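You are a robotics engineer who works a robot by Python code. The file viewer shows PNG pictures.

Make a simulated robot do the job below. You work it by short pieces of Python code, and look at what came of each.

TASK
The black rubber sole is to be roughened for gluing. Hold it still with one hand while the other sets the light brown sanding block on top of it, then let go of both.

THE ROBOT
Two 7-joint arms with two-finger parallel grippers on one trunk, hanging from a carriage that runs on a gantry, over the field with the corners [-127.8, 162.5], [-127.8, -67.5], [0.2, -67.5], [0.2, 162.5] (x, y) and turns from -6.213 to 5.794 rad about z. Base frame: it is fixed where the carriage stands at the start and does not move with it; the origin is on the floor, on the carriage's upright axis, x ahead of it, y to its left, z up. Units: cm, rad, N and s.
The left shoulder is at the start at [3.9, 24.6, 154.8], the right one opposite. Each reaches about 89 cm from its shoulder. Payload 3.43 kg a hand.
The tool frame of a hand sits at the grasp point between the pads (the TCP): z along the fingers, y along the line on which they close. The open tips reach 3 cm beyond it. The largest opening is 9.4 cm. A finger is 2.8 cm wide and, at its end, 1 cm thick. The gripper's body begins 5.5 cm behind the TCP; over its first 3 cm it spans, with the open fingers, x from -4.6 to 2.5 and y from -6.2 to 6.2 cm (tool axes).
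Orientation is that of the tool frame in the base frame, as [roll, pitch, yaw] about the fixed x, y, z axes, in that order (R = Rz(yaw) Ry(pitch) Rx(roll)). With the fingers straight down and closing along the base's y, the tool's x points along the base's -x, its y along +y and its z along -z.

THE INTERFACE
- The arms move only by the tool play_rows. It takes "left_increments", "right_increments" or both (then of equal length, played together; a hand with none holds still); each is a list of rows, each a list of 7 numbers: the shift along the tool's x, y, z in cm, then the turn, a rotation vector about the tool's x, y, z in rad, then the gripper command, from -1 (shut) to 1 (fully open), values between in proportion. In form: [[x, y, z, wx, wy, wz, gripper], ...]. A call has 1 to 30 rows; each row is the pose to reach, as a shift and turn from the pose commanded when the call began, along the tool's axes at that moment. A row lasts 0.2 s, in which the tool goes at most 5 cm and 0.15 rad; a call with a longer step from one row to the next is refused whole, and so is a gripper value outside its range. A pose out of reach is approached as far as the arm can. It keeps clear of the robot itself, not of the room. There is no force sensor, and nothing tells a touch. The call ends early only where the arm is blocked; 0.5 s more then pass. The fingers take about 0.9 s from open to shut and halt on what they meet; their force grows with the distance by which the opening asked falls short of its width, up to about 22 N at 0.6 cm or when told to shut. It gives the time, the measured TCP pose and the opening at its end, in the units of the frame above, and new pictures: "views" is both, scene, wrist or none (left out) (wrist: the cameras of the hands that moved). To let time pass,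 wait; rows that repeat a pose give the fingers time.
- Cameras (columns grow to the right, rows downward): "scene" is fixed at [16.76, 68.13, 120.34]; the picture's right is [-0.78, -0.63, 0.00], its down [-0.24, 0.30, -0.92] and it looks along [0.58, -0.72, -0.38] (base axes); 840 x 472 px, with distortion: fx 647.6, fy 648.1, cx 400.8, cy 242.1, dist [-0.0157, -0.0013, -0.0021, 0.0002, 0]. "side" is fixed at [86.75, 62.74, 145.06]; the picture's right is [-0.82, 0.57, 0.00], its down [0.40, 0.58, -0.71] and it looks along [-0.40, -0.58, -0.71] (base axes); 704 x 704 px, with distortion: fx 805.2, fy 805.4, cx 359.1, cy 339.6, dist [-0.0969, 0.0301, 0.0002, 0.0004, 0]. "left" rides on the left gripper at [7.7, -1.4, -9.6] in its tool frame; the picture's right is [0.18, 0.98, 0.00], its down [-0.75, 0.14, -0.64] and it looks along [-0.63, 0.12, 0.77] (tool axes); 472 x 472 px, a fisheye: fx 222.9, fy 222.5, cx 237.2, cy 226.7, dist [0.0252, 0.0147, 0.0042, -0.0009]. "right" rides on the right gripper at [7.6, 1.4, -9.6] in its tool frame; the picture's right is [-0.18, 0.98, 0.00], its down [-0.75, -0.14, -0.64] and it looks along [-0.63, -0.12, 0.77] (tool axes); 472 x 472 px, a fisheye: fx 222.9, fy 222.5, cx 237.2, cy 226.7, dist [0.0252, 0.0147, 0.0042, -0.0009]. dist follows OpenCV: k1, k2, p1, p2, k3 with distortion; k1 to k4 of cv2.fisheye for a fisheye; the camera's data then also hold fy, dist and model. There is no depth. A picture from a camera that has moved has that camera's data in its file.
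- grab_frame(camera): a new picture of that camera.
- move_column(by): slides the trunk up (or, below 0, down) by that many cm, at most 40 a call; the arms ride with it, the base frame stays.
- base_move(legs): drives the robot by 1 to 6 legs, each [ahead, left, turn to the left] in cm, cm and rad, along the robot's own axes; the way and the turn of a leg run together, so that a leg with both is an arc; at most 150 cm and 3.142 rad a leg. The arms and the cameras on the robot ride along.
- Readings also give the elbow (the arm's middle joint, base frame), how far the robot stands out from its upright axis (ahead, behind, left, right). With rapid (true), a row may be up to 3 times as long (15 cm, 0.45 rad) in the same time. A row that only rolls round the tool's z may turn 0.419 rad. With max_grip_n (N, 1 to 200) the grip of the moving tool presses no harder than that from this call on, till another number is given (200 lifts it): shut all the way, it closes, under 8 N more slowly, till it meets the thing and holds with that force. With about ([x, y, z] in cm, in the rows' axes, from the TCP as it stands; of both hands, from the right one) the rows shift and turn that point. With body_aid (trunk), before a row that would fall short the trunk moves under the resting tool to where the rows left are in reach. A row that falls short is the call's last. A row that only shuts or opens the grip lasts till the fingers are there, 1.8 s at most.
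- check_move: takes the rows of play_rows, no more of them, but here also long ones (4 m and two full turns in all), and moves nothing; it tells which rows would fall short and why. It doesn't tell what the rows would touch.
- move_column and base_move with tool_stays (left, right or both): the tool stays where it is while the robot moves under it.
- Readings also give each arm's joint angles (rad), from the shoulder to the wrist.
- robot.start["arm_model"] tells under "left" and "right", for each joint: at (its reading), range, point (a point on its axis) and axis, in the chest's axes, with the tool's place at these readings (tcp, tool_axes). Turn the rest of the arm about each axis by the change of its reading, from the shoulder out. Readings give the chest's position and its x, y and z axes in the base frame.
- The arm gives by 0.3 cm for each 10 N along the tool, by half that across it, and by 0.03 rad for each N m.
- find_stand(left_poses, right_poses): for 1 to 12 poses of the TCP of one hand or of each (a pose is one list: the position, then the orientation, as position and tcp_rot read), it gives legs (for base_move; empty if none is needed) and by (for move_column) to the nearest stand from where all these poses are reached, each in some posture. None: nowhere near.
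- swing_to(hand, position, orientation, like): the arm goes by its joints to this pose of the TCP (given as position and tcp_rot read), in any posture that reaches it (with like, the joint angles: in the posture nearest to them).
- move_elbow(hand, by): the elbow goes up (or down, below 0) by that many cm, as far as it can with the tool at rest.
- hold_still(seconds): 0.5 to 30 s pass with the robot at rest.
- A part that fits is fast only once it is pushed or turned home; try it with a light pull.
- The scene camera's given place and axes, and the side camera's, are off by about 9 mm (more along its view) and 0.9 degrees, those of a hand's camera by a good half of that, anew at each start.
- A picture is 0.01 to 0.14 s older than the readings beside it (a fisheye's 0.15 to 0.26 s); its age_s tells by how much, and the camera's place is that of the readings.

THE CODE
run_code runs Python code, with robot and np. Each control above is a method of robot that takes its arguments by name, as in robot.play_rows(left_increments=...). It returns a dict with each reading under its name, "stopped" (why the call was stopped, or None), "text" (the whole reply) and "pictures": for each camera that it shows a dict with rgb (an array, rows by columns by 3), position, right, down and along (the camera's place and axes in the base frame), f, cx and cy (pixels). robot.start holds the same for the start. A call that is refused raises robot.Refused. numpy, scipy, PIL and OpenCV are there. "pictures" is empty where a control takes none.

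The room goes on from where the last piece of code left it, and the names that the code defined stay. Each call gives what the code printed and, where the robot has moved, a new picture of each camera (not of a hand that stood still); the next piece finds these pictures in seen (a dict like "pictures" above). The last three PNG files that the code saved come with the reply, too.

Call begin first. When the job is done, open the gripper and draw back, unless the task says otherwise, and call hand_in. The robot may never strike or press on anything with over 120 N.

Request:
begin()

```text
The code runs in /workdir/runs/start0.
t: 0.0
left_position: [47.55, 37.55, 109.42]
left_tcp_rot: [-3.14, 0.0, 3.14]
left_width: 9.37
left_joint angles: [0.208, 0.202, 0.012, 1.578, 0.731, -1.866, -0.764]
left_elbow: [13.72, 31.44, 122.96]
right_position: [46.37, -0.99, 103.74]
right_tcp_rot: [-3.141, 0.001, 3.141]
right_width: 9.39
right_joint angles: [0.244, -0.134, -0.478, 1.368, -0.058, -1.648, 0.553]
right_elbow: [14.56, -18.63, 123.0]
trunk travel left (down, up): [-78.1, 0.0]
robot x, y, heading: [0.02, 0.06, 0.003]
stands out: [53.1, 9.4, 43.8, 31.1]
chest position: [-0.2, 0.04, 154.84]
chest axes: [[1.0, 0.0, 0.0], [0.0, 1.0, 0.0], [0.0, 0.0, 1.0]]
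at 0 s; pictures: scene, right, left, side
```

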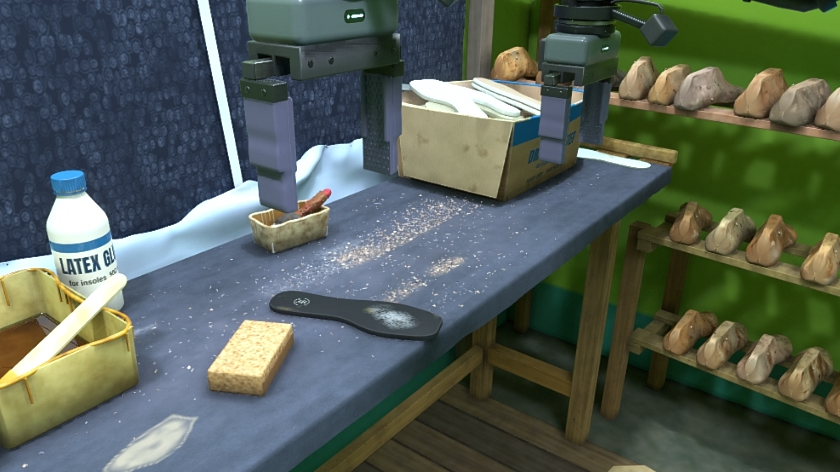

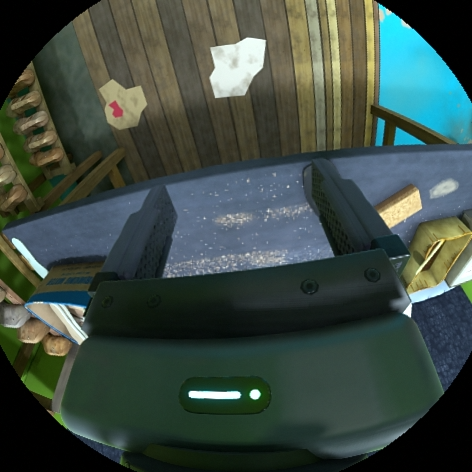

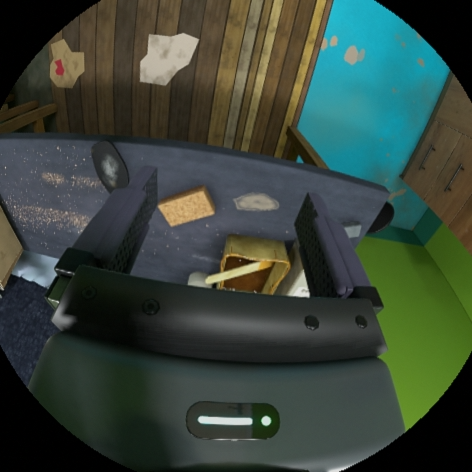

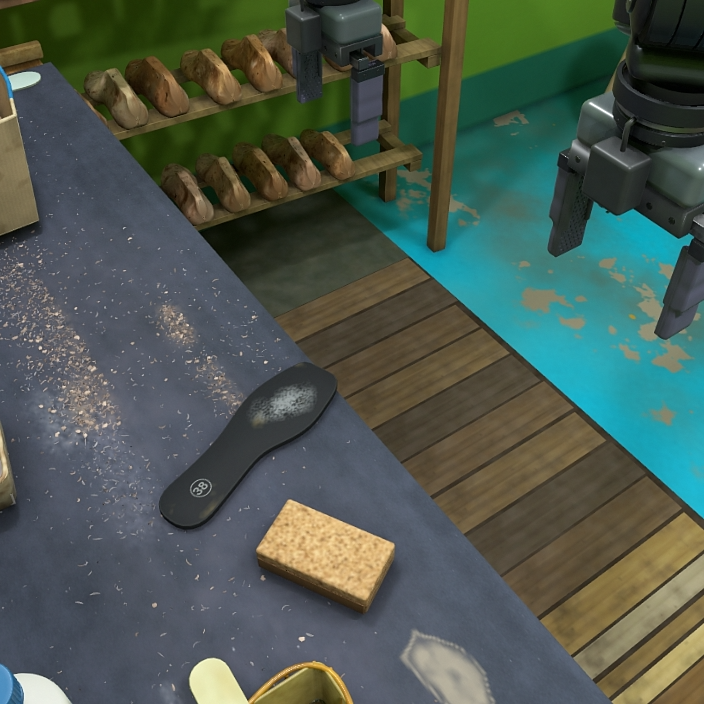

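```python
import cv2, numpy as np
from PIL import Image
st=robot.start
print(st.keys())
for k,p in st['pictures'].items():
    print(k,{a:(b if a!='rgb' else b.shape) for a,b in p.items()})
print(st['arm_model'])
P0=st['pictures']
def crop(p,box,s,name):
    im=Image.fromarray(p['rgb']).crop(box)
    im=im.resize((im.width*s,im.height*s),Image.BICUBIC); im.save(name)
crop(P0['scene'],(190,270,470,410),4,'a.png')
crop(P0['side'],(140,340,420,630),4,'b.png')
crop(P0['left'],(70,120,290,260),5,'c.png')
```

```text
dict_keys(['stopped', 'text', 't', 'left_position', 'left_tcp_rot', 'left_width', 'left_joint angles', 'left_elbow', 'right_position', 'right_tcp_rot', 'right_width', 'right_joint angles', 'right_elbow', 'trunk travel left (down, up)', 'robot x, y, heading', 'stands out', 'chest position', 'chest axes', 'pictures', 'arm_model'])
scene {'position': array([ 16.76,  68.13, 120.34]), 'right': array([-0.7791, -0.6269,  0.    ]), 'down': array([-0.2413,  0.2999, -0.923 ]), 'along': array([ 0.5786, -0.7191, -0.3849]), 'f': 647.6, 'cx': 400.8, 'cy': 242.1, 'fy': 648.1, 'dist': array([-0.0157, -0.0013, -0.0021,  0.0002,  0.    ]), 'model': 'radial', 'age_s': 0.101, 'rgb': (472, 840, 3)}
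right {'position': array([ 38.71,   0.43, 113.31]), 'right': array([ 0.1826,  0.9832, -0.0012]), 'down': array([ 0.7541, -0.1393,  0.6419]), 'along': array([ 0.631 , -0.1181, -0.7668]), 'f': 222.9, 'cx': 237.2, 'cy': 226.7, 'fy': 222.5, 'dist': array([ 0.0252,  0.0147,  0.0042, -0.0009]), 'model': 'fisheye', 'age_s': 0.202, 'rgb': (472, 472, 3)}
left {'position': array([ 39.68,  36.11, 118.81]), 'right': array([-1.843e-01,  9.828e-01, -7.000e-04]), 'down': array([0.7529, 0.1415, 0.6427]), 'along': array([ 0.6318,  0.1179, -0.7661]), 'f': 222.9, 'cx': 237.2, 'cy': 226.7, 'fy': 222.5, 'dist': array([ 0.0252,  0.0147,  0.0042, -0.0009]), 'model': 'fisheye', 'age_s': 0.244, 'rgb': (472, 472, 3)}
side {'position': array([ 86.75,  62.74, 145.06]), 'right': array([-0.8229,  0.5682,  0.    ]), 'down': array([ 0.4029,  0.5835, -0.7052]), 'along': array([-0.4007, -0.5803, -0.709 ]), 'f': 805.2, 'cx': 359.1, 'cy': 339.6, 'fy': 805.4, 'dist': array([-0.0969,  0.0301,  0.0002,  0.0004,  0.    ]), 'model': 'radial', 'age_s': 0.129, 'rgb': (704, 704, 3)}
{'left': {'at': [0.20822, 0.20211, 0.01222, 1.57795, 0.73129, -1.86523, -0.76411], 'range': [[-1.15192, 2.96706], [-0.40143, 2.56563], [-2.56563, 2.56563], [0.03491, 2.51327], [-1.46608, 1.46608], [-2.00713, 2.00713], [-3.00197, 3.00197]], 'point': [[4.0, 17.32, 0.0], [4.0, 24.62, 0.0], [6.06, 26.66, -9.74], [13.92, 31.46, -31.82], [42.21, 32.38, -28.7], [47.61, 37.55, -26.43], [47.61, 37.55, -31.93]], 'axis': [[0.0, -1.0, 0.0], [0.9784, 0.0, 0.2067], [-0.2025, -0.2007, 0.9585], [0.0534, -0.9796, -0.1939], [-0.2096, -0.2008, 0.957], [0.6918, -0.7221, 0.0], [0.0, 0.0, 1.0]], 'slides': [False, False, False, False, False, False, False], 'tcp': [47.61, 37.56, -45.43], 'tool_axes': [[-1.0, 0.0001, 0.0], [0.0001, 1.0, 0.0], [0.0, 0.0, -1.0]]},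 'right': {'at': [0.24487, -0.13526, -0.47874, 1.36886, -0.05725, -1.64794, 0.55309], 'range': [[-1.15192, 2.96706], [-0.40143, 2.56563], [-2.56563, 2.56563], [0.03491, 2.51327], [-1.46608, 1.46608], [-2.00713, 2.00713], [-3.00197, 3.00197]], 'point': [[4.0, -17.32, 0.0], [4.0, -24.62, 0.0], [6.44, -23.25, -9.77], [14.78, -18.62, -31.71], [39.81, -5.07, -32.65], [46.44, -0.98, -32.04], [46.44, -0.98, -37.54]], 'axis': [[0.0, -1.0, 0.0], [-0.9702, 0.0, -0.2424], [0.2402, 0.1348, -0.9613], [0.476, -0.8795, -0.0044], [0.0656, 0.0405, -0.997], [0.5254, -0.8509, 0.0], [0.0001, 0.0, -1.0]], 'slides': [False, False, False, False, False, False, False], 'tcp': [46.44, -0.98, -51.04], 'tool_axes': [[-1.0, -0.0001, -0.0001], [-0.0001, 1.0, 0.0], [0.0001, 0.0, -1.0]]}}
at 0 s; pictures: a.png, b.png, c.png
```

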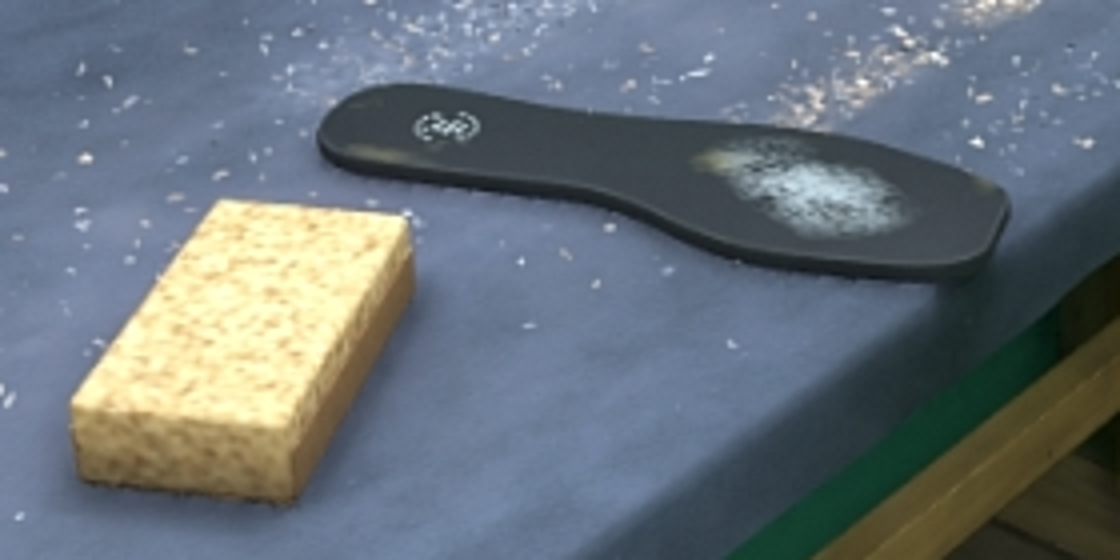

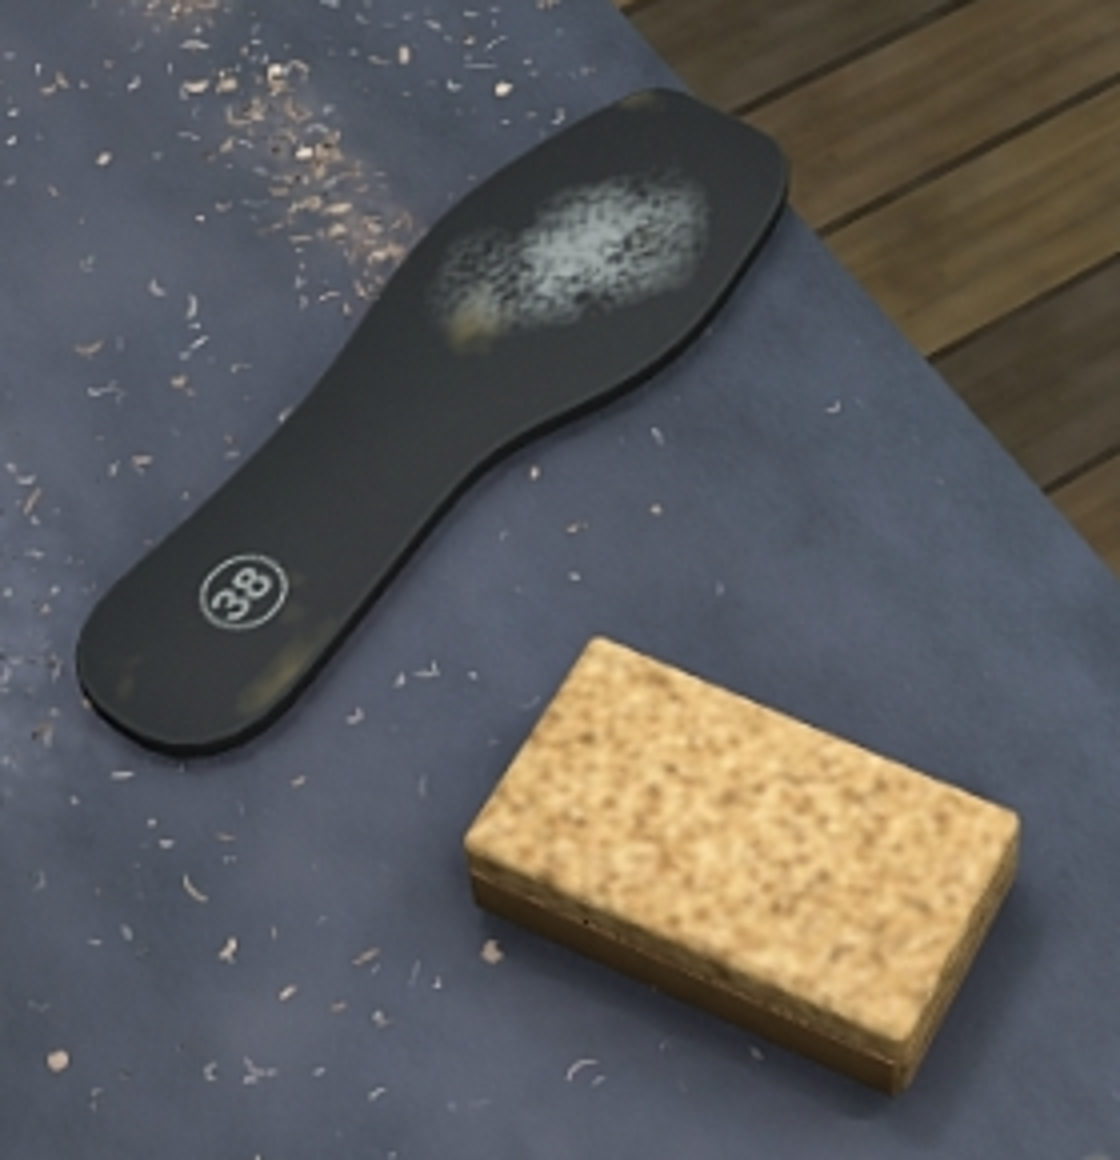

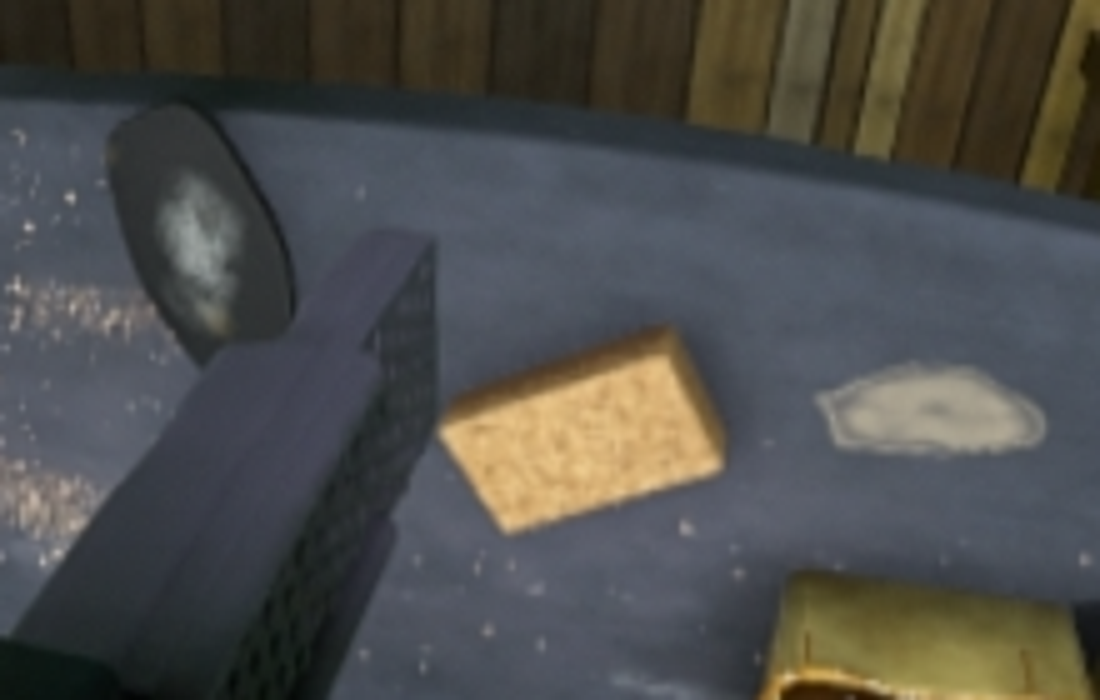

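```python
from scipy.spatial.transform import Rotation as Rot
from scipy.optimize import least_squares
np.set_printoptions(precision=2,suppress=True,linewidth=150)
def Kof(p): return np.array([[p['f'],0,p['cx']],[0,p['fy'],p['cy']],[0,0,1.]])
def Rof(p): return np.array([p['right'],p['down'],p['along']]).T
def ray(p,uv):
    a=np.array(uv,float).reshape(1,1,2)
    if p['model']=='fisheye': n=cv2.fisheye.undistortPoints(a,Kof(p),np.array(p['dist'],float))
    else: n=cv2.undistortPoints(a,Kof(p),np.array(p['dist'],float))
    d=Rof(p)@np.array([*n.ravel(),1.]); return np.array(p['position'],float),d/np.linalg.norm(d)
def proj(p,X):
    X=np.array(X,float).reshape(-1,3); c=(X-p['position'])@Rof(p)
    if p['model']=='fisheye': u,_=cv2.fisheye.projectPoints(c.reshape(-1,1,3),np.zeros(3),np.zeros(3),Kof(p),np.array(p['dist'],float))
    else: u,_=cv2.projectPoints(c,np.zeros(3),np.zeros(3),Kof(p),np.array(p['dist'],float))
    return u.reshape(-1,2)
def tri(obs):
    A=np.zeros((3,3));b=np.zeros(3);rs=[ray(p,uv) for p,uv in obs]
    for o,d in rs:
        M=np.eye(3)-np.outer(d,d);A+=M;b+=M@o
    X=np.linalg.solve(A,b)
    return X,np.array([np.linalg.norm(np.cross(X-o,d)) for o,d in rs])
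def onz(p,uv,z):
    o,d=ray(p,uv); return o+d*(z-o[2])/d[2]
def c2(x0,y0,s): return lambda u,v:(x0+(u+.5)/s-.5,y0+(v+.5)/s-.5)
sc=c2(190,270,4); si=c2(140,340,4); le=c2(70,120,5)
pts={'A':(sc(410,217),si(598,637),le(441,430)),
'B':(sc(218,201),si(465,845),le(508,534)),
'C':(sc(71,407),si(908,1042),le(724,465)),
'D':(sc(292,428),si(1019,818),le(671,352)),
'38':(sc(447,127),si(244,591),None),
'Cb':(sc(79,484),si(898,1095),None),
'patch':(sc(815,190),si(590,250),le(200,240)),
'yel':(sc(712,163),si(472,328),le(215,322))}
for k,v in pts.items():
    obs=[(P0[c],uv) for c,uv in zip(['scene','side','left'],v) if uv is not None]
    print(k,*tri(obs),'|',*tri(obs[:2]))
```

```text
A [68.09 24.42 81.91] [0.41 0.16 0.46] | [68.28 24.56 82.23] [0.13 0.13]
B [73.36 27.34 81.84] [0.41 0.17 0.42] | [73.51 27.48 82.17] [0.16 0.16]
C [67.92 36.56 81.67] [0.42 0.26 0.4 ] | [68.08 36.69 81.99] [0.23 0.23]
D [62.74 33.66 81.76] [0.38 0.25 0.37] | [62.94 33.65 81.93] [0.24 0.24]
38 [74.17 17.64 80.46] [0.05 0.05] | [74.17 17.64 80.46] [0.05 0.05]
Cb [68.26 36.62 79.5 ] [0.18 0.18] | [68.26 36.62 79.5 ] [0.18 0.18]
patch [61.52 13.24 80.3 ] [0.57 0.23 0.72] | [61.87 13.47 80.71] [0.07 0.07]
yel [65.43 13.58 80.16] [0.58 0.11 0.64] | [65.7  13.95 80.59] [0.1 0.1]
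at 0 s; pictures: none, as the robot has not moved
```

```python
def ortho(p,z,x0=48,x1=88,y0=0,y1=42,s=22,grid=True):
    # picture: up = +x, left = +y
    xs=np.arange(x1,x0,-1/s); ys=np.arange(y1,y0,-1/s)
    X,Y=np.meshgrid(xs,ys,indexing='ij')
    uv=proj(p,np.stack([X,Y,np.full_like(X,z)],-1)).reshape(len(xs),len(ys),2).astype(np.float32)
    im=cv2.remap(p['rgb'],uv[...,0],uv[...,1],cv2.INTER_CUBIC)
    if grid:
        ov=im.copy()
        for x in range(int(np.ceil(x0)),int(x1)+1):
            if x%2==0:
                r=int(round((x1-x)*s)); cv2.line(ov,(0,r),(im.shape[1],r),(255,255,0),1); cv2.putText(im,str(x),(2,r-2),0,.4,(255,255,0),1); cv2.putText(ov,str(x),(2,r-2),0,.4,(255,255,0),1)
        for y in range(int(np.ceil(y0)),int(y1)+1):
            if y%2==0:
                c=int(round((y1-y)*s)); cv2.line(ov,(c,0),(c,im.shape[0]),(255,255,0),1); cv2.putText(im,str(y),(c+2,12),0,.4,(255,255,0),1); cv2.putText(ov,str(y),(c+2,12),0,.4,(255,255,0),1)
        im=cv2.addWeighted(im,.75,ov,.25,0)
    return im
Image.fromarray(ortho(P0['side'],80.4)).save('a.png')
Image.fromarray(ortho(P0['scene'],80.4)).save('b.png')
for nm,uv in {'tub corner':(136,383),'tub corner2':(10,447),'small tub':(272,252),'small tub2':(328,236),'box':(503,199),'box2':(398,175),'bottle':(105,305),'edge1':(440,342),'edge2':(290,455)}.items(): print(nm,onz(P0['scene'],uv,79.6))
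```

```text
tub corner [75.47 40.65 79.6 ]
tub corner2 [75.2  53.69 79.6 ]
small tub [91.28  7.93 79.6 ]
small tub2 [89.14 -2.41 79.6 ]
box [ 76.15 -37.38  79.6 ]
box2 [102.21 -37.09  79.6 ]
bottle [94.96 33.66 79.6 ]
edge1 [54.93 13.22 79.6 ]
edge2 [54.15 37.85 79.6 ]
at 0 s; pictures: a.png, b.png
```

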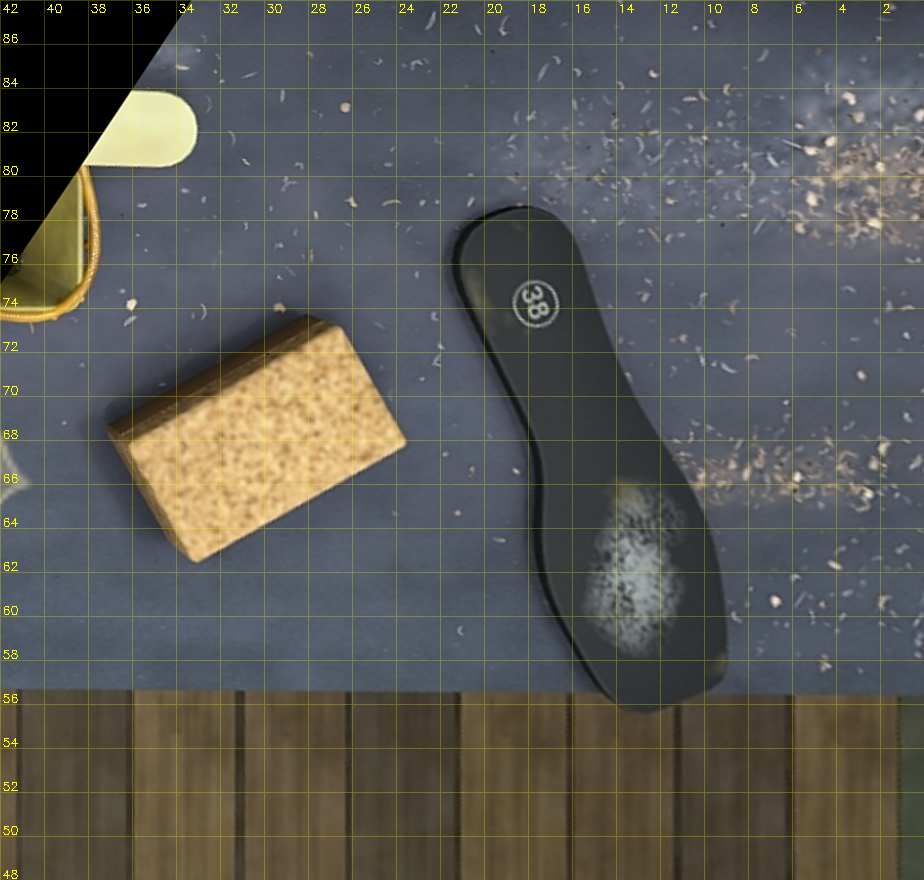

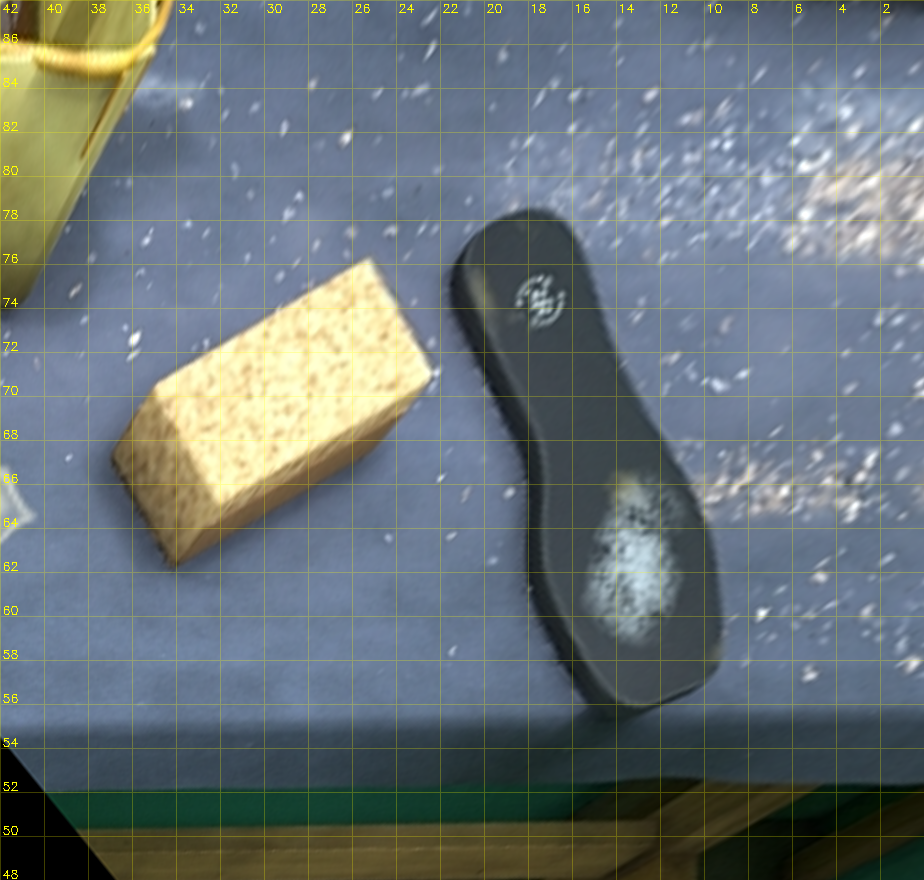

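```python
AM=st['arm_model']
def fk(h,q):
    m=AM[h]; R=np.eye(3); t=np.zeros(3); pts=[]
    for i in range(7):
        p=np.array(m['point'][i]); a=np.array(m['axis'][i])
        pts.append(R@p+t)
        Ri=Rot.from_rotvec(a*(q[i]-m['at'][i])).as_matrix()
        t=R@(p-Ri@p)+t; R=R@Ri
    return R@np.array(m['tcp'])+t, R@np.array(m['tool_axes']).T, np.array(pts)
def Rz(a): return Rot.from_euler('z',a).as_matrix()
def toolR(xdeg,tilt=0):
    # tool x heading (deg) ; tilt>0 leans the wrist toward the camera side
    a=np.radians(xdeg); x=np.array([np.cos(a),np.sin(a),0]); z=np.array([0,0,-1.]); y=np.cross(z,x)
    return np.array([x,y,z]).T@Rot.from_euler('y',-np.radians(tilt)).as_matrix()
def rpy(R): return list(Rot.from_matrix(R).as_euler('xyz'))
def ik(h,pos,R,base,n=12,seed=0):
    bx,by,bz,th=base; C=np.array([bx,by,bz]); Rb=Rz(th); rg=np.array(AM[h]['range']); rng=np.random.default_rng(seed); out=[]
    for k in range(n):
        q0=np.array(AM[h]['at']) if k==0 else rng.uniform(rg[:,0],rg[:,1])
        def f(q):
            p,r,_=fk(h,q); return np.r_[(Rb@p+C-pos),30*Rot.from_matrix((Rb@r).T@R).as_rotvec(),0.02*(q-rg.mean(1))/(rg[:,1]-rg[:,0])*5]
        s=least_squares(f,q0,bounds=(rg[:,0],rg[:,1]),max_nfev=80)
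        e=np.linalg.norm(s.fun[:6]); out.append((e,s.x,fk(h,s.x)[2]@Rb.T+C))
    out.sort(key=lambda o:o[0]); return out
print(toolR(180,30))
for base in [(0,14,116,-.35),(0,16,116,-.45)]:
    print(base)
    for nm,h,p,R in [('heel flip','left',[75.3,18.3,82.8],toolR(22)),('heel','left',[75.3,18.3,82.8],toolR(202)),('place','right',[62,13.5,84],toolR(193,30))]:
        o=ik(h,np.array(p),R,base,5)
        for e,q,pt in o[:2]: print(nm,round(e,2),q,'elbow',pt[3],'wrist',pt[5])
for base in [(0,45,118,0),(0,35,118,.2)]:
    o=ik('right',np.array([68,30.5,83.3]),toolR(120,30),base,5)
    for e,q,pt in o[:2]: print(base,round(e,2),q,'elbow',pt[3],'wrist',pt[5])
print(robot.find_stand(left_poses=[[75.3,18.3,82.8]+rpy(toolR(22))],right_poses=[[62,13.5,84]+rpy(toolR(193,30))])['text'])
print(robot.find_stand(right_poses=[[68,30.5,83.3]+rpy(toolR(120,30))])['text'])
```

```text
[[-0.87  0.    0.5 ]
 [ 0.    1.   -0.  ]
 [-0.5   0.   -0.87]]
(0, 14, 116, -0.35)
heel flip 0.0 [ 0.97  0.08  0.13  0.75 -0.37 -1.73 -2.18] elbow [41.03 28.52 99.45] wrist [ 75.3   18.31 101.8 ]
heel flip 0.0 [ 0.97  0.08  0.13  0.75 -0.37 -1.73 -2.18] elbow [41.03 28.52 99.45] wrist [ 75.3   18.31 101.8 ]
heel 0.0 [ 0.95  0.06  0.03  0.79  0.07 -1.74  0.59] elbow [40.47 27.81 98.81] wrist [ 75.3   18.29 101.8 ]
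heel 0.42 [ 1.57  0.06  2.57  0.4   1.02  0.88 -1.56] elbow [ 45.15  27.65 113.46] wrist [ 74.83  18.38 101.83]
place 0.0 [ 0.69 -0.4  -0.63  1.07 -0.18 -1.32  0.37] elbow [20.53 -3.79 94.16] wrist [ 52.75  11.36 100.46]
place 0.0 [ 1.11 -0.27 -1.06  0.86 -1.   -0.87  1.51] elbow [ 26.79  -9.42 103.13] wrist [ 52.75  11.36 100.45]
(0, 16, 116, -0.45)
heel flip 0.0 [ 0.87  0.12  0.2   0.92 -0.34 -1.81 -2.19] elbow [41.27 28.57 96.78] wrist [ 75.3   18.31 101.8 ]
heel flip 0.0 [ 0.87  0.12  0.2   0.92 -0.34 -1.81 -2.19] elbow [41.27 28.57 96.78] wrist [ 75.3   18.31 101.8 ]
heel 0.0 [ 0.86  0.12  0.07  0.94  0.11 -1.81  0.58] elbow [40.97 28.47 96.42] wrist [ 75.3   18.29 101.8 ]
heel 0.0 [ 1.71  0.04  2.57  0.75  0.86  0.79 -1.75] elbow [ 46.07  24.42 118.21] wrist [ 75.3   18.29 101.8 ]
place 0.0 [ 1.18 -0.37 -1.17  0.73 -0.97 -0.72  1.51] elbow [ 25.27  -7.07 105.56] wrist [ 52.74  11.36 100.46]
place 0.0 [ 0.94 -0.39 -0.8   0.84 -0.76 -1.09  1.01] elbow [22.69 -5.66 99.73] wrist [ 52.74  11.36 100.45]
(0, 45, 118, 0) 0.0 [ 0.87  0.02 -0.72  0.98  0.16 -1.69  1.39] elbow [31.42 21.64 97.9 ] wrist [63.25 38.73 99.76]
(0, 45, 118, 0) 0.0 [ 1.34 -0.39  0.79  0.06  1.33 -0.17 -0.02] elbow [ 35.79  31.3  112.7 ] wrist [63.25 38.73 99.76]
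(0, 35, 118, 0.2) 0.0 [ 0.84  0.09 -0.72  1.06  0.19 -1.8   1.52] elbow [35.23 16.06 97.01] wrist [63.25 38.73 99.76]
(0, 35, 118, 0.2) 0.0 [ 1.05 -0.31 -0.34  0.4   1.47 -1.19  0.23] elbow [ 35.1   28.63 104.62] wrist [63.25 38.73 99.76]
legs: [[0.0, 7.5, 0.0], [0.0, 0.0, -0.262]]
by: -50.0
legs: [[0.0, 15.0, 0.0], [0.0, 0.0, 1.047]]
by: -40.0
at 0 s; pictures: scene, side
```

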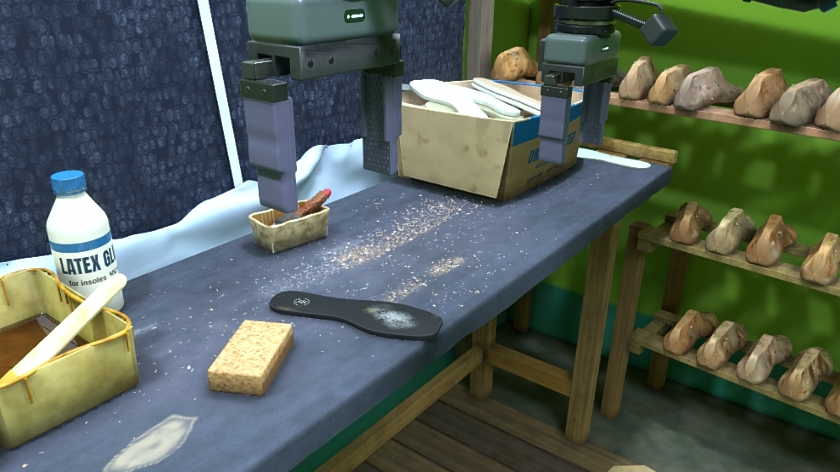

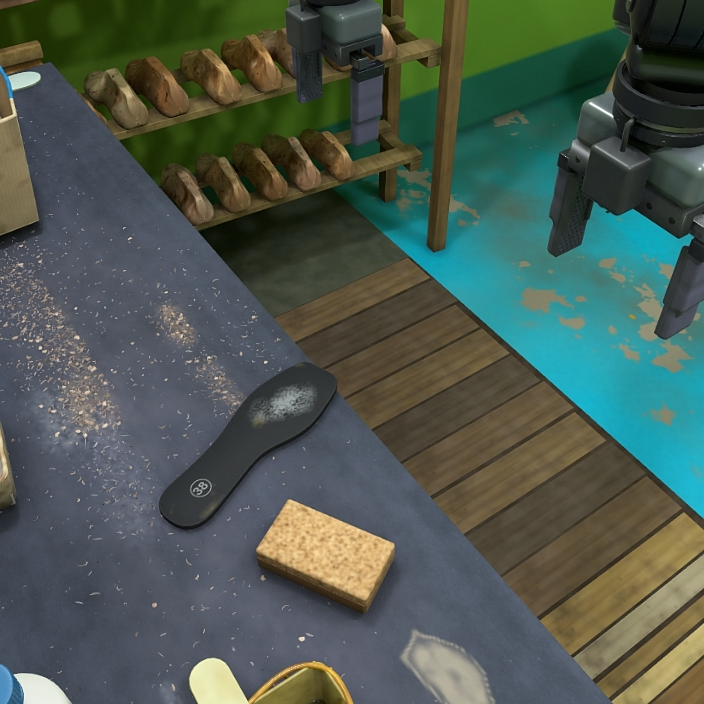

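```python
S={'r':st}; G={'left':1.0,'right':1.0}
def upd(r,show=True):
    S['r']=r
    if show:
        print('t',r['t'],'stopped',r['stopped'],'base',r.get('robot x, y, heading'),'chest',r.get('chest position'))
        for h in ('left','right'):
            if h+'_position' in r: print(' ',h,np.array(r[h+'_position']),np.round(r[h+'_tcp_rot'],3).tolist(),'w',r[h+'_width'],'q',np.array(r[h+'_joint angles']),'elb',np.array(r[h+'_elbow']))
    return r
def pose(h):
    r=S['r']; return np.array(r[h+'_position'],float),Rot.from_euler('xyz',r[h+'_tcp_rot']).as_matrix()
def mkrows(h,pos,R=None,g=None,step=2.5,astep=.12,n=None,frm=None):
    p0,R0=frm if frm is not None else pose(h)
    if R is None: R=R0
    d=R0.T@(np.array(pos,float)-p0); w=Rot.from_matrix(R0.T@R).as_rotvec()
    if n is None: n=max(1,int(np.ceil(max(np.linalg.norm(d)/step,np.linalg.norm(w)/astep))))
    if g is None: g=G[h]
    return [[*map(float,d*k/n),*map(float,w*k/n),float(g)] for k in range(1,n+1)]
def go(h,pos,R=None,g=None,views='none',extra=1,**k):
    kw={a:k.pop(a) for a in ('max_grip_n','body_aid') if a in k}
    rows=mkrows(h,pos,R,g,**k); rows+= [rows[-1]]*min(extra,30-len(rows))
    if g is not None: G[h]=g
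    r=robot.play_rows(**{h+'_increments':rows},views=views,**kw)
    if r['stopped']: print(r['text'])
    return upd(r)
def chk(h,pos,R=None,**k):
    print(robot.check_move(**{h+'_increments':mkrows(h,pos,R,**k)})['text'])
go('left',[47,32,111],toolR(180,35))
go('right',[46,-1,108],toolR(180,35))
upd(robot.move_column(by=-12))
upd(robot.move_column(by=-22,tool_stays='both'))
print(S['r']['text'])
```

```text
t 1.5 stopped None base [0.02, 0.06, 0.003] chest [-0.2, 0.04, 154.84]
  left [ 47.03  33.71 110.51] [-3.141, 0.426, -3.137] w 9.37 q [ 0.05 -0.21  0.28  1.89  0.7  -1.43 -1.03] elb [  8.29  18.44 121.59]
  right [ 46.37  -0.99 103.74] [-3.141, 0.001, 3.141] w 9.39 q [ 0.24 -0.14 -0.48  1.37 -0.06 -1.65  0.55] elb [ 14.56 -18.63 123.  ]
t 3.2 stopped None base [0.02, 0.06, 0.003] chest [-0.21, 0.05, 154.84]
  left [ 47.04  33.74 110.51] [-3.141, 0.426, -3.137] w 9.37 q [ 0.05 -0.21  0.28  1.89  0.7  -1.44 -1.02] elb [  8.59  18.61 121.89]
  right [ 45.88  -0.92 107.95] [3.137, 0.611, 3.134] w 9.39 q [ 0.42  0.33 -1.22  1.73  0.3  -1.34  0.95] elb [ 18.48 -32.93 125.12]
t 5.3 stopped None base [0.02, 0.06, 0.003] chest [-0.06, -0.02, 142.92]
  left [47.04 33.68 98.55] [-3.141, 0.426, -3.137] w 9.37 q [ 0.05 -0.21  0.28  1.88  0.72 -1.43 -1.05] elb [  8.79  18.19 109.8 ]
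  right [45.81 -1.08 96.19] [3.135, 0.61, 3.135] w 9.39 q [ 0.42  0.33 -1.22  1.73  0.28 -1.34  0.96] elb [ 18.4  -32.83 113.19]
t 7.5 stopped None base [0.02, 0.06, 0.003] chest [-0.1, -0.06, 132.88]
  left [47.01 33.71 98.54] [-3.141, 0.426, -3.137] w 9.37 q [ 0.07  0.15  0.02  2.07  0.8  -1.77 -0.75] elb [ 9.2  29.57 99.75]
  right [45.8  -1.05 96.21] [3.135, 0.61, 3.135] w 9.39 q [ 0.46  0.32 -1.11  1.94  0.28 -1.59  0.86] elb [ 19.92 -32.92 104.02]
t: 7.5
left_position: [47.01, 33.71, 98.54]
left_tcp_rot: [-3.141, 0.426, -3.137]
left_width: 9.37
left_joint angles: [0.065, 0.147, 0.016, 2.072, 0.801, -1.766, -0.75]
left_elbow: [9.2, 29.57, 99.75]
left hand out of reach, approached as far as the arm can: row 1
right_position: [45.8, -1.05, 96.21]
right_tcp_rot: [3.135, 0.61, 3.135]
right_width: 9.39
right_joint angles: [0.459, 0.323, -1.114, 1.944, 0.281, -1.588, 0.864]
right_elbow: [19.92, -32.92, 104.02]
trunk travel left (down, up): [-56.2, 21.9]
robot x, y, heading: [0.02, 0.06, 0.003]
stands out: [49.7, 9.4, 39.9, 39.8]
chest position: [-0.1, -0.06, 132.88]
chest axes: [[1.0, 0.0, 0.0], [0.0, 1.0, 0.0001], [0.0, -0.0001, 1.0]]
at 7 s; pictures: scene, right, left, side
```

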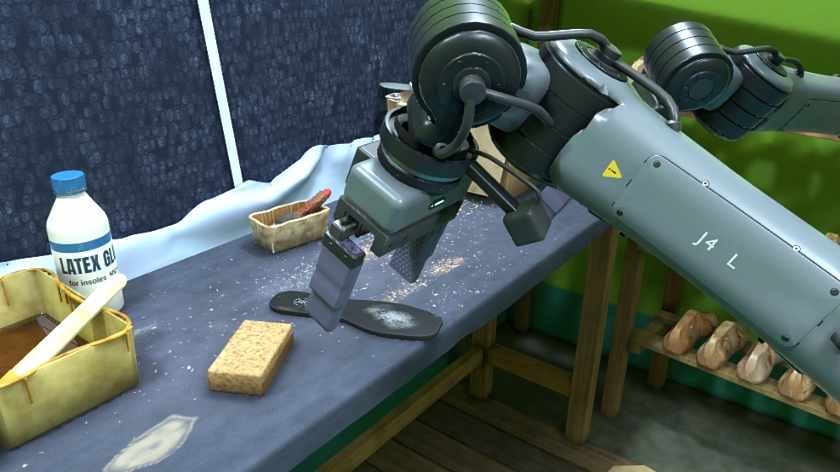

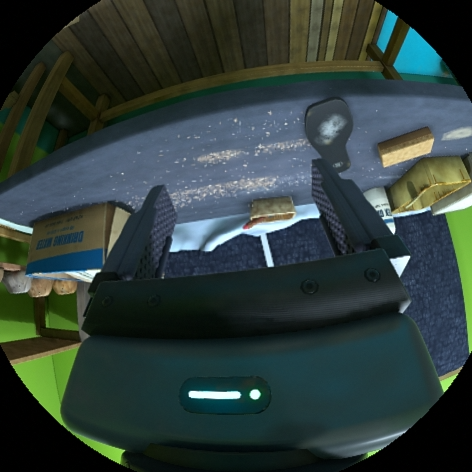

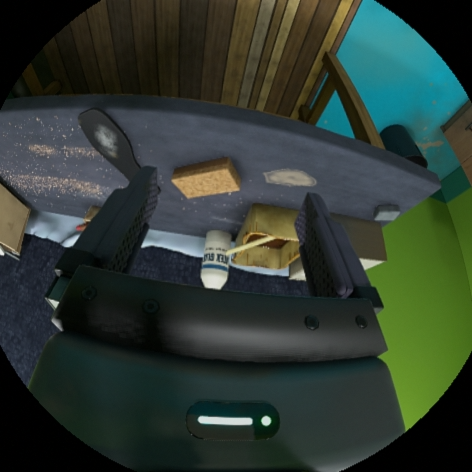

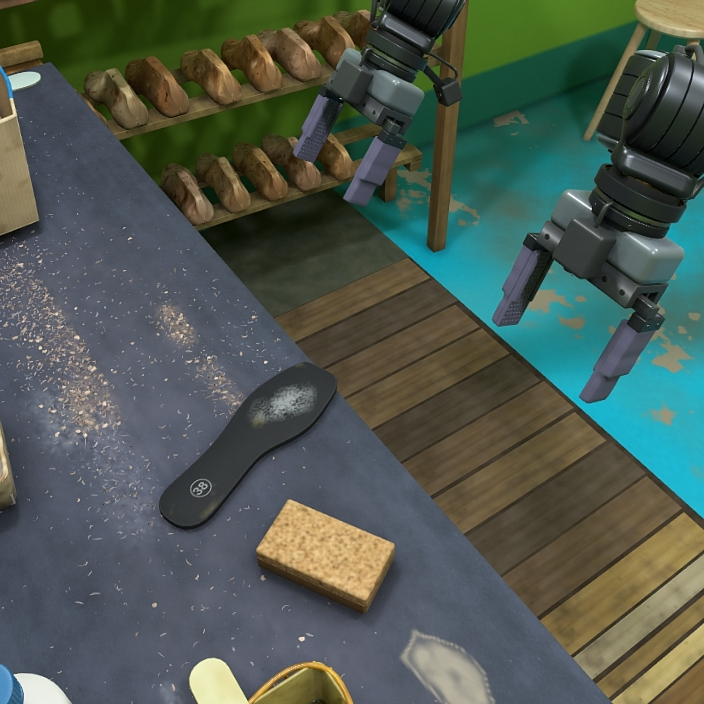

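```python
def upd(r,show=True):
    S['r']=r
    if show:
        print('t',r['t'],'stopped',r['stopped'],'base',r.get('robot x, y, heading'),'chest',r.get('chest position'))
        for h in ('left','right'):
            if h+'_position' in r: print(' ',h,np.array(r[h+'_position']),np.round(r[h+'_tcp_rot'],3).tolist(),'w',r[h+'_width'],'q',np.array(r[h+'_joint angles']),'elb',np.array(r[h+'_elbow']))
        for l in r['text'].split('\n'):
            if l.split(':')[0] not in r: print('  !!',l)
    return r
V=[]  # stored views
def snap(cam,tag):
    r=robot.grab_frame(camera=cam); p=r['pictures'][cam]
    V.append(dict(tag=tag,cam=cam,p=p,pose=pose(cam) if cam in G else None)); return p
go('left',[60,30,95],toolR(180,25))
go('right',[54,-1,96],toolR(180,35))
upd(robot.move_column(by=-13,tool_stays='both'))
p=snap('left','L1'); q=snap('right','R1')
Image.fromarray(ortho(p,80.2)).save('a.png')
Image.fromarray(ortho(q,80.2)).save('b.png')
```

```text
t 9.2 stopped None base [0.02, 0.06, 0.003] chest [-0.13, -0.06, 132.88]
  left [59.98 29.94 95.03] [3.136, 0.43, 3.135] w 9.37 q [ 0.38 -0.04  0.05  1.57  0.71 -1.51 -0.76] elb [ 19.6   23.35 102.72]
  right [45.77 -1.06 96.14] [3.136, 0.608, 3.137] w 9.39 q [ 0.46  0.32 -1.11  1.94  0.28 -1.59  0.87] elb [ 19.92 -32.92 104.02]
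t 10.5 stopped None base [0.02, 0.06, 0.003] chest [-0.11, -0.08, 132.88]
  left [59.97 29.93 95.03] [3.136, 0.432, 3.135] w 9.37 q [ 0.38 -0.04  0.05  1.57  0.71 -1.51 -0.76] elb [ 19.6   23.35 102.72]
  right [54.11 -0.89 95.94] [-3.138, 0.613, -3.136] w 9.39 q [ 0.46  0.17 -0.89  1.71  0.2  -1.48  0.7 ] elb [ 20.45 -27.79 103.42]
t 12.5 stopped None base [0.02, 0.06, 0.003] chest [-0.12, 0.01, 124.07]
  left [59.98 30.03 94.93] [3.138, 0.433, 3.137] w 9.37 q [ 0.47  0.13 -0.12  1.69  0.77 -1.77 -0.65] elb [22.04 28.91 95.43]
  right [54.2  -0.88 95.94] [-3.138, 0.613, -3.136] w 9.39 q [ 0.53  0.12 -0.81  1.83  0.16 -1.68  0.65] elb [ 22.77 -26.57  95.96]
at 12 s; pictures: scene, right, left, side, a.png, b.png
```

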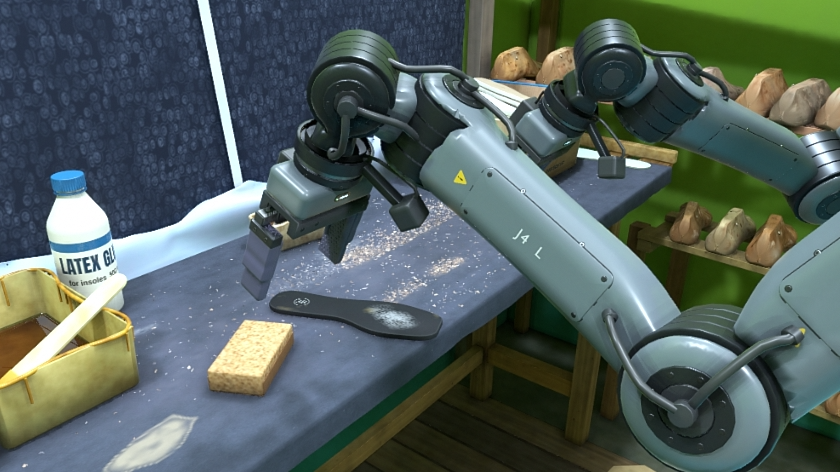

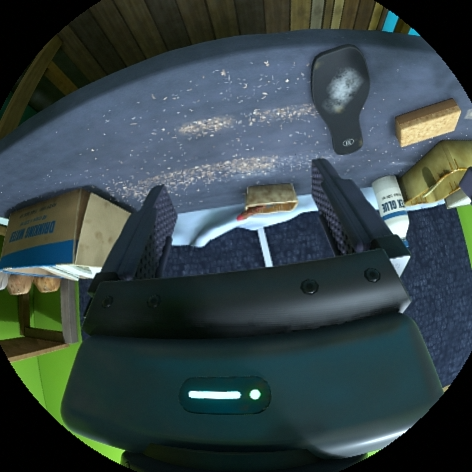

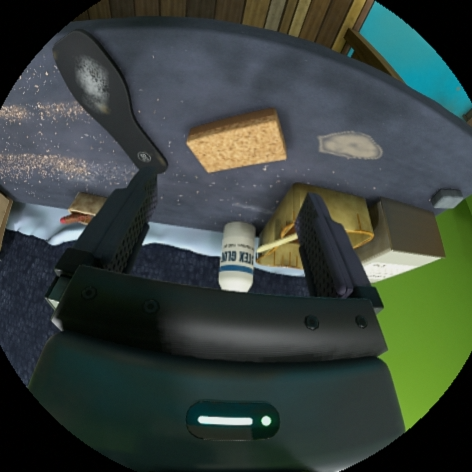

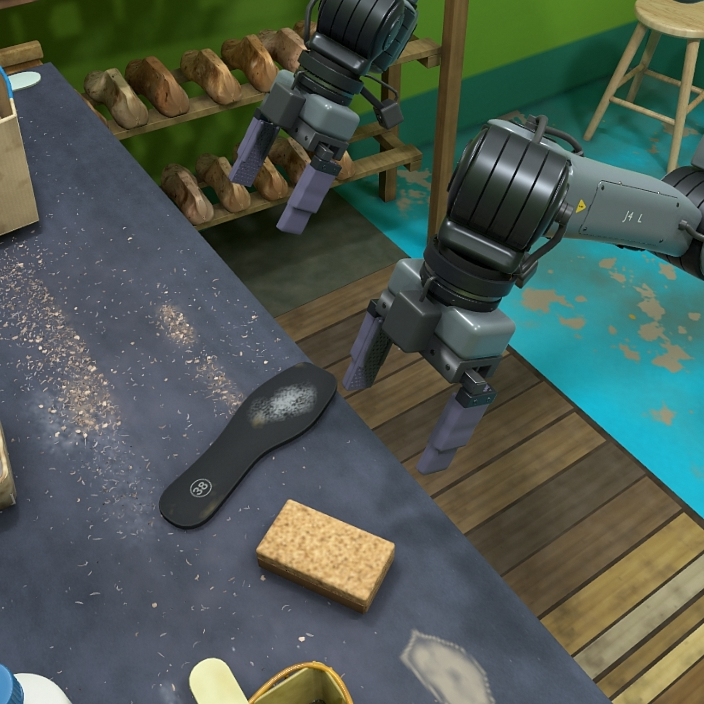

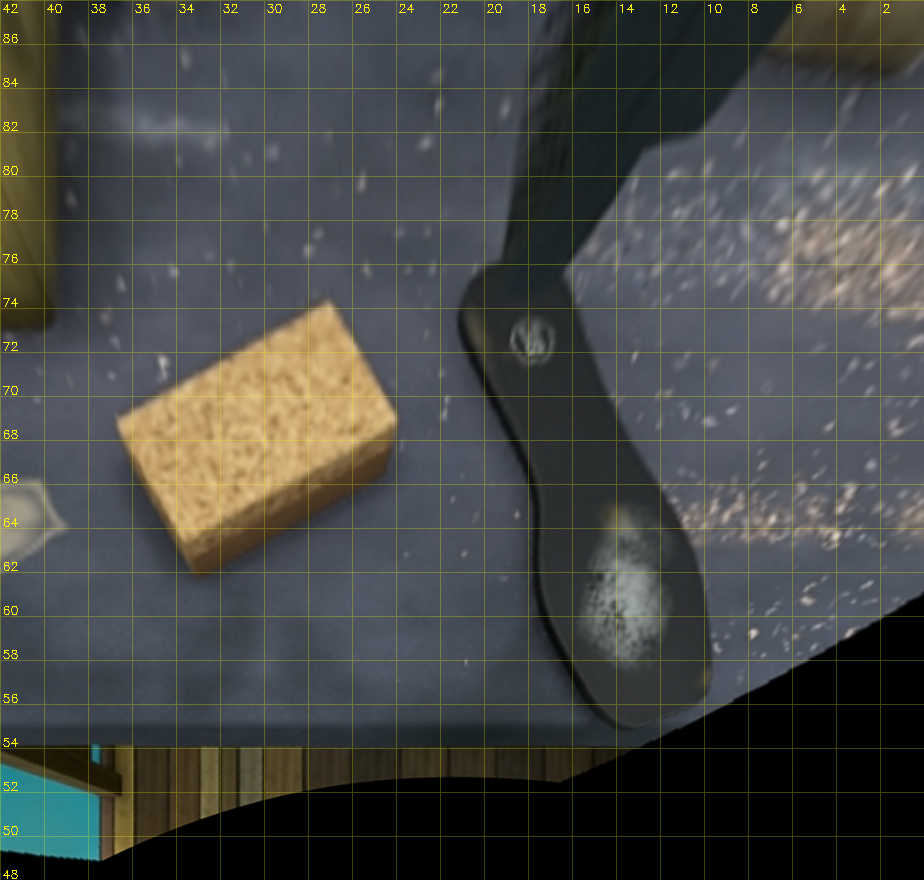

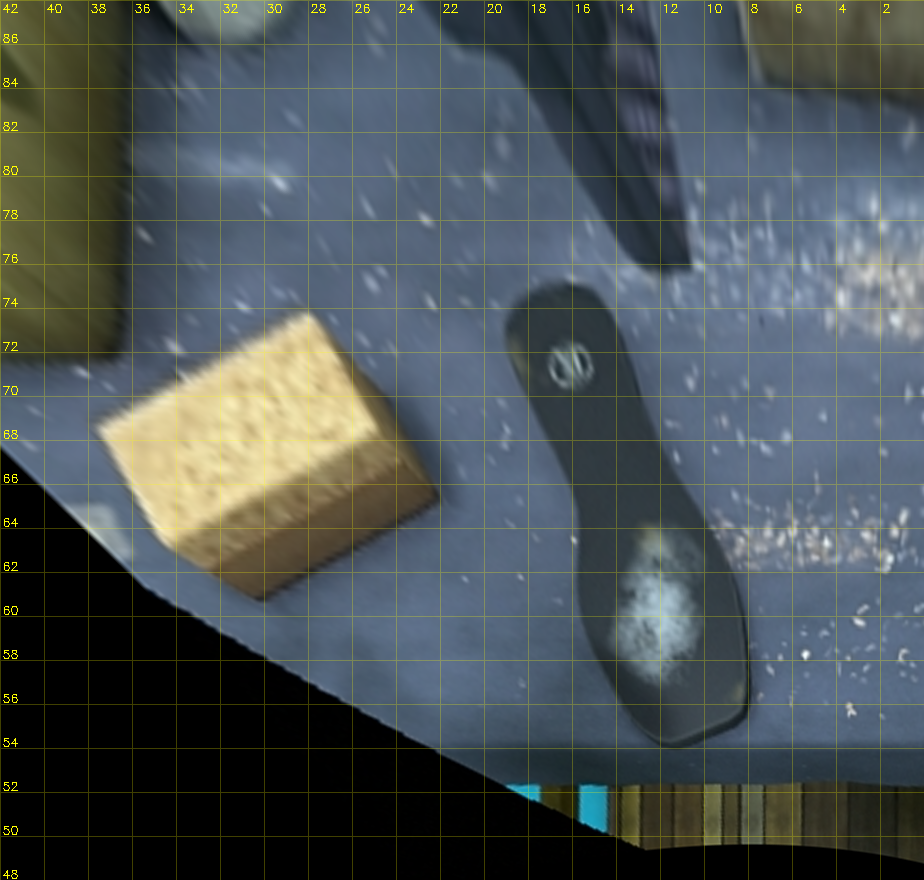

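```python
V.append(dict(tag='side0',cam='side',p=P0['side'],pose=None)); V.append(dict(tag='scene0',cam='scene',p=P0['scene'],pose=None))
ims=[]
for tag,pos,R in [('L2',[70,24,92],toolR(180,30)),('L3',[68,31,92],toolR(130,25)),('L4',[68,18,92],toolR(205,30))]:
    go('left',pos,R,extra=2); p=snap('left',tag); ims.append(p['rgb'])
Image.fromarray(np.hstack(ims)).save('a.png')
```

```text
t 14.2 stopped None base [0.02, 0.06, 0.003] chest [-0.1, -0.0, 124.07]
  left [70.21 23.86 92.16] [-3.139, 0.527, -3.14] w 9.37 q [ 0.66 -0.12  0.01  1.28  0.65 -1.37 -0.64] elb [26.79 20.44 99.32]
  right [54.2  -0.93 95.91] [-3.141, 0.614, -3.137] w 9.39 q [ 0.53  0.12 -0.81  1.83  0.16 -1.68  0.65] elb [ 22.77 -26.57  95.96]
t 16.3 stopped None base [0.02, 0.06, 0.003] chest [-0.13, -0.01, 124.07]
  left [67.86 31.02 91.92] [3.14, 0.433, 2.267] w 9.37 q [ 0.79 -0.08  0.49  1.16  0.06 -1.71 -1.27] elb [ 30.07  23.33 102.15]
  right [54.16 -0.95 95.88] [-3.136, 0.613, -3.137] w 9.39 q [ 0.53  0.12 -0.81  1.83  0.16 -1.68  0.65] elb [ 22.77 -26.57  95.96]
t 19.0 stopped None base [0.02, 0.06, 0.003] chest [-0.13, 0.03, 124.04]
  left [68.14 18.08 92.07] [-3.142, 0.522, -2.704] w 9.37 q [ 0.73 -0.05 -0.48  1.17  1.1  -1.44 -0.23] elb [ 28.51  21.62 100.78]
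  right [54.16 -0.9  95.88] [-3.136, 0.613, -3.137] w 9.39 q [ 0.53  0.12 -0.81  1.83  0.16 -1.68  0.65] elb [ 22.77 -26.57  95.96]
at 19 s; pictures: scene, left, side, a.png
```

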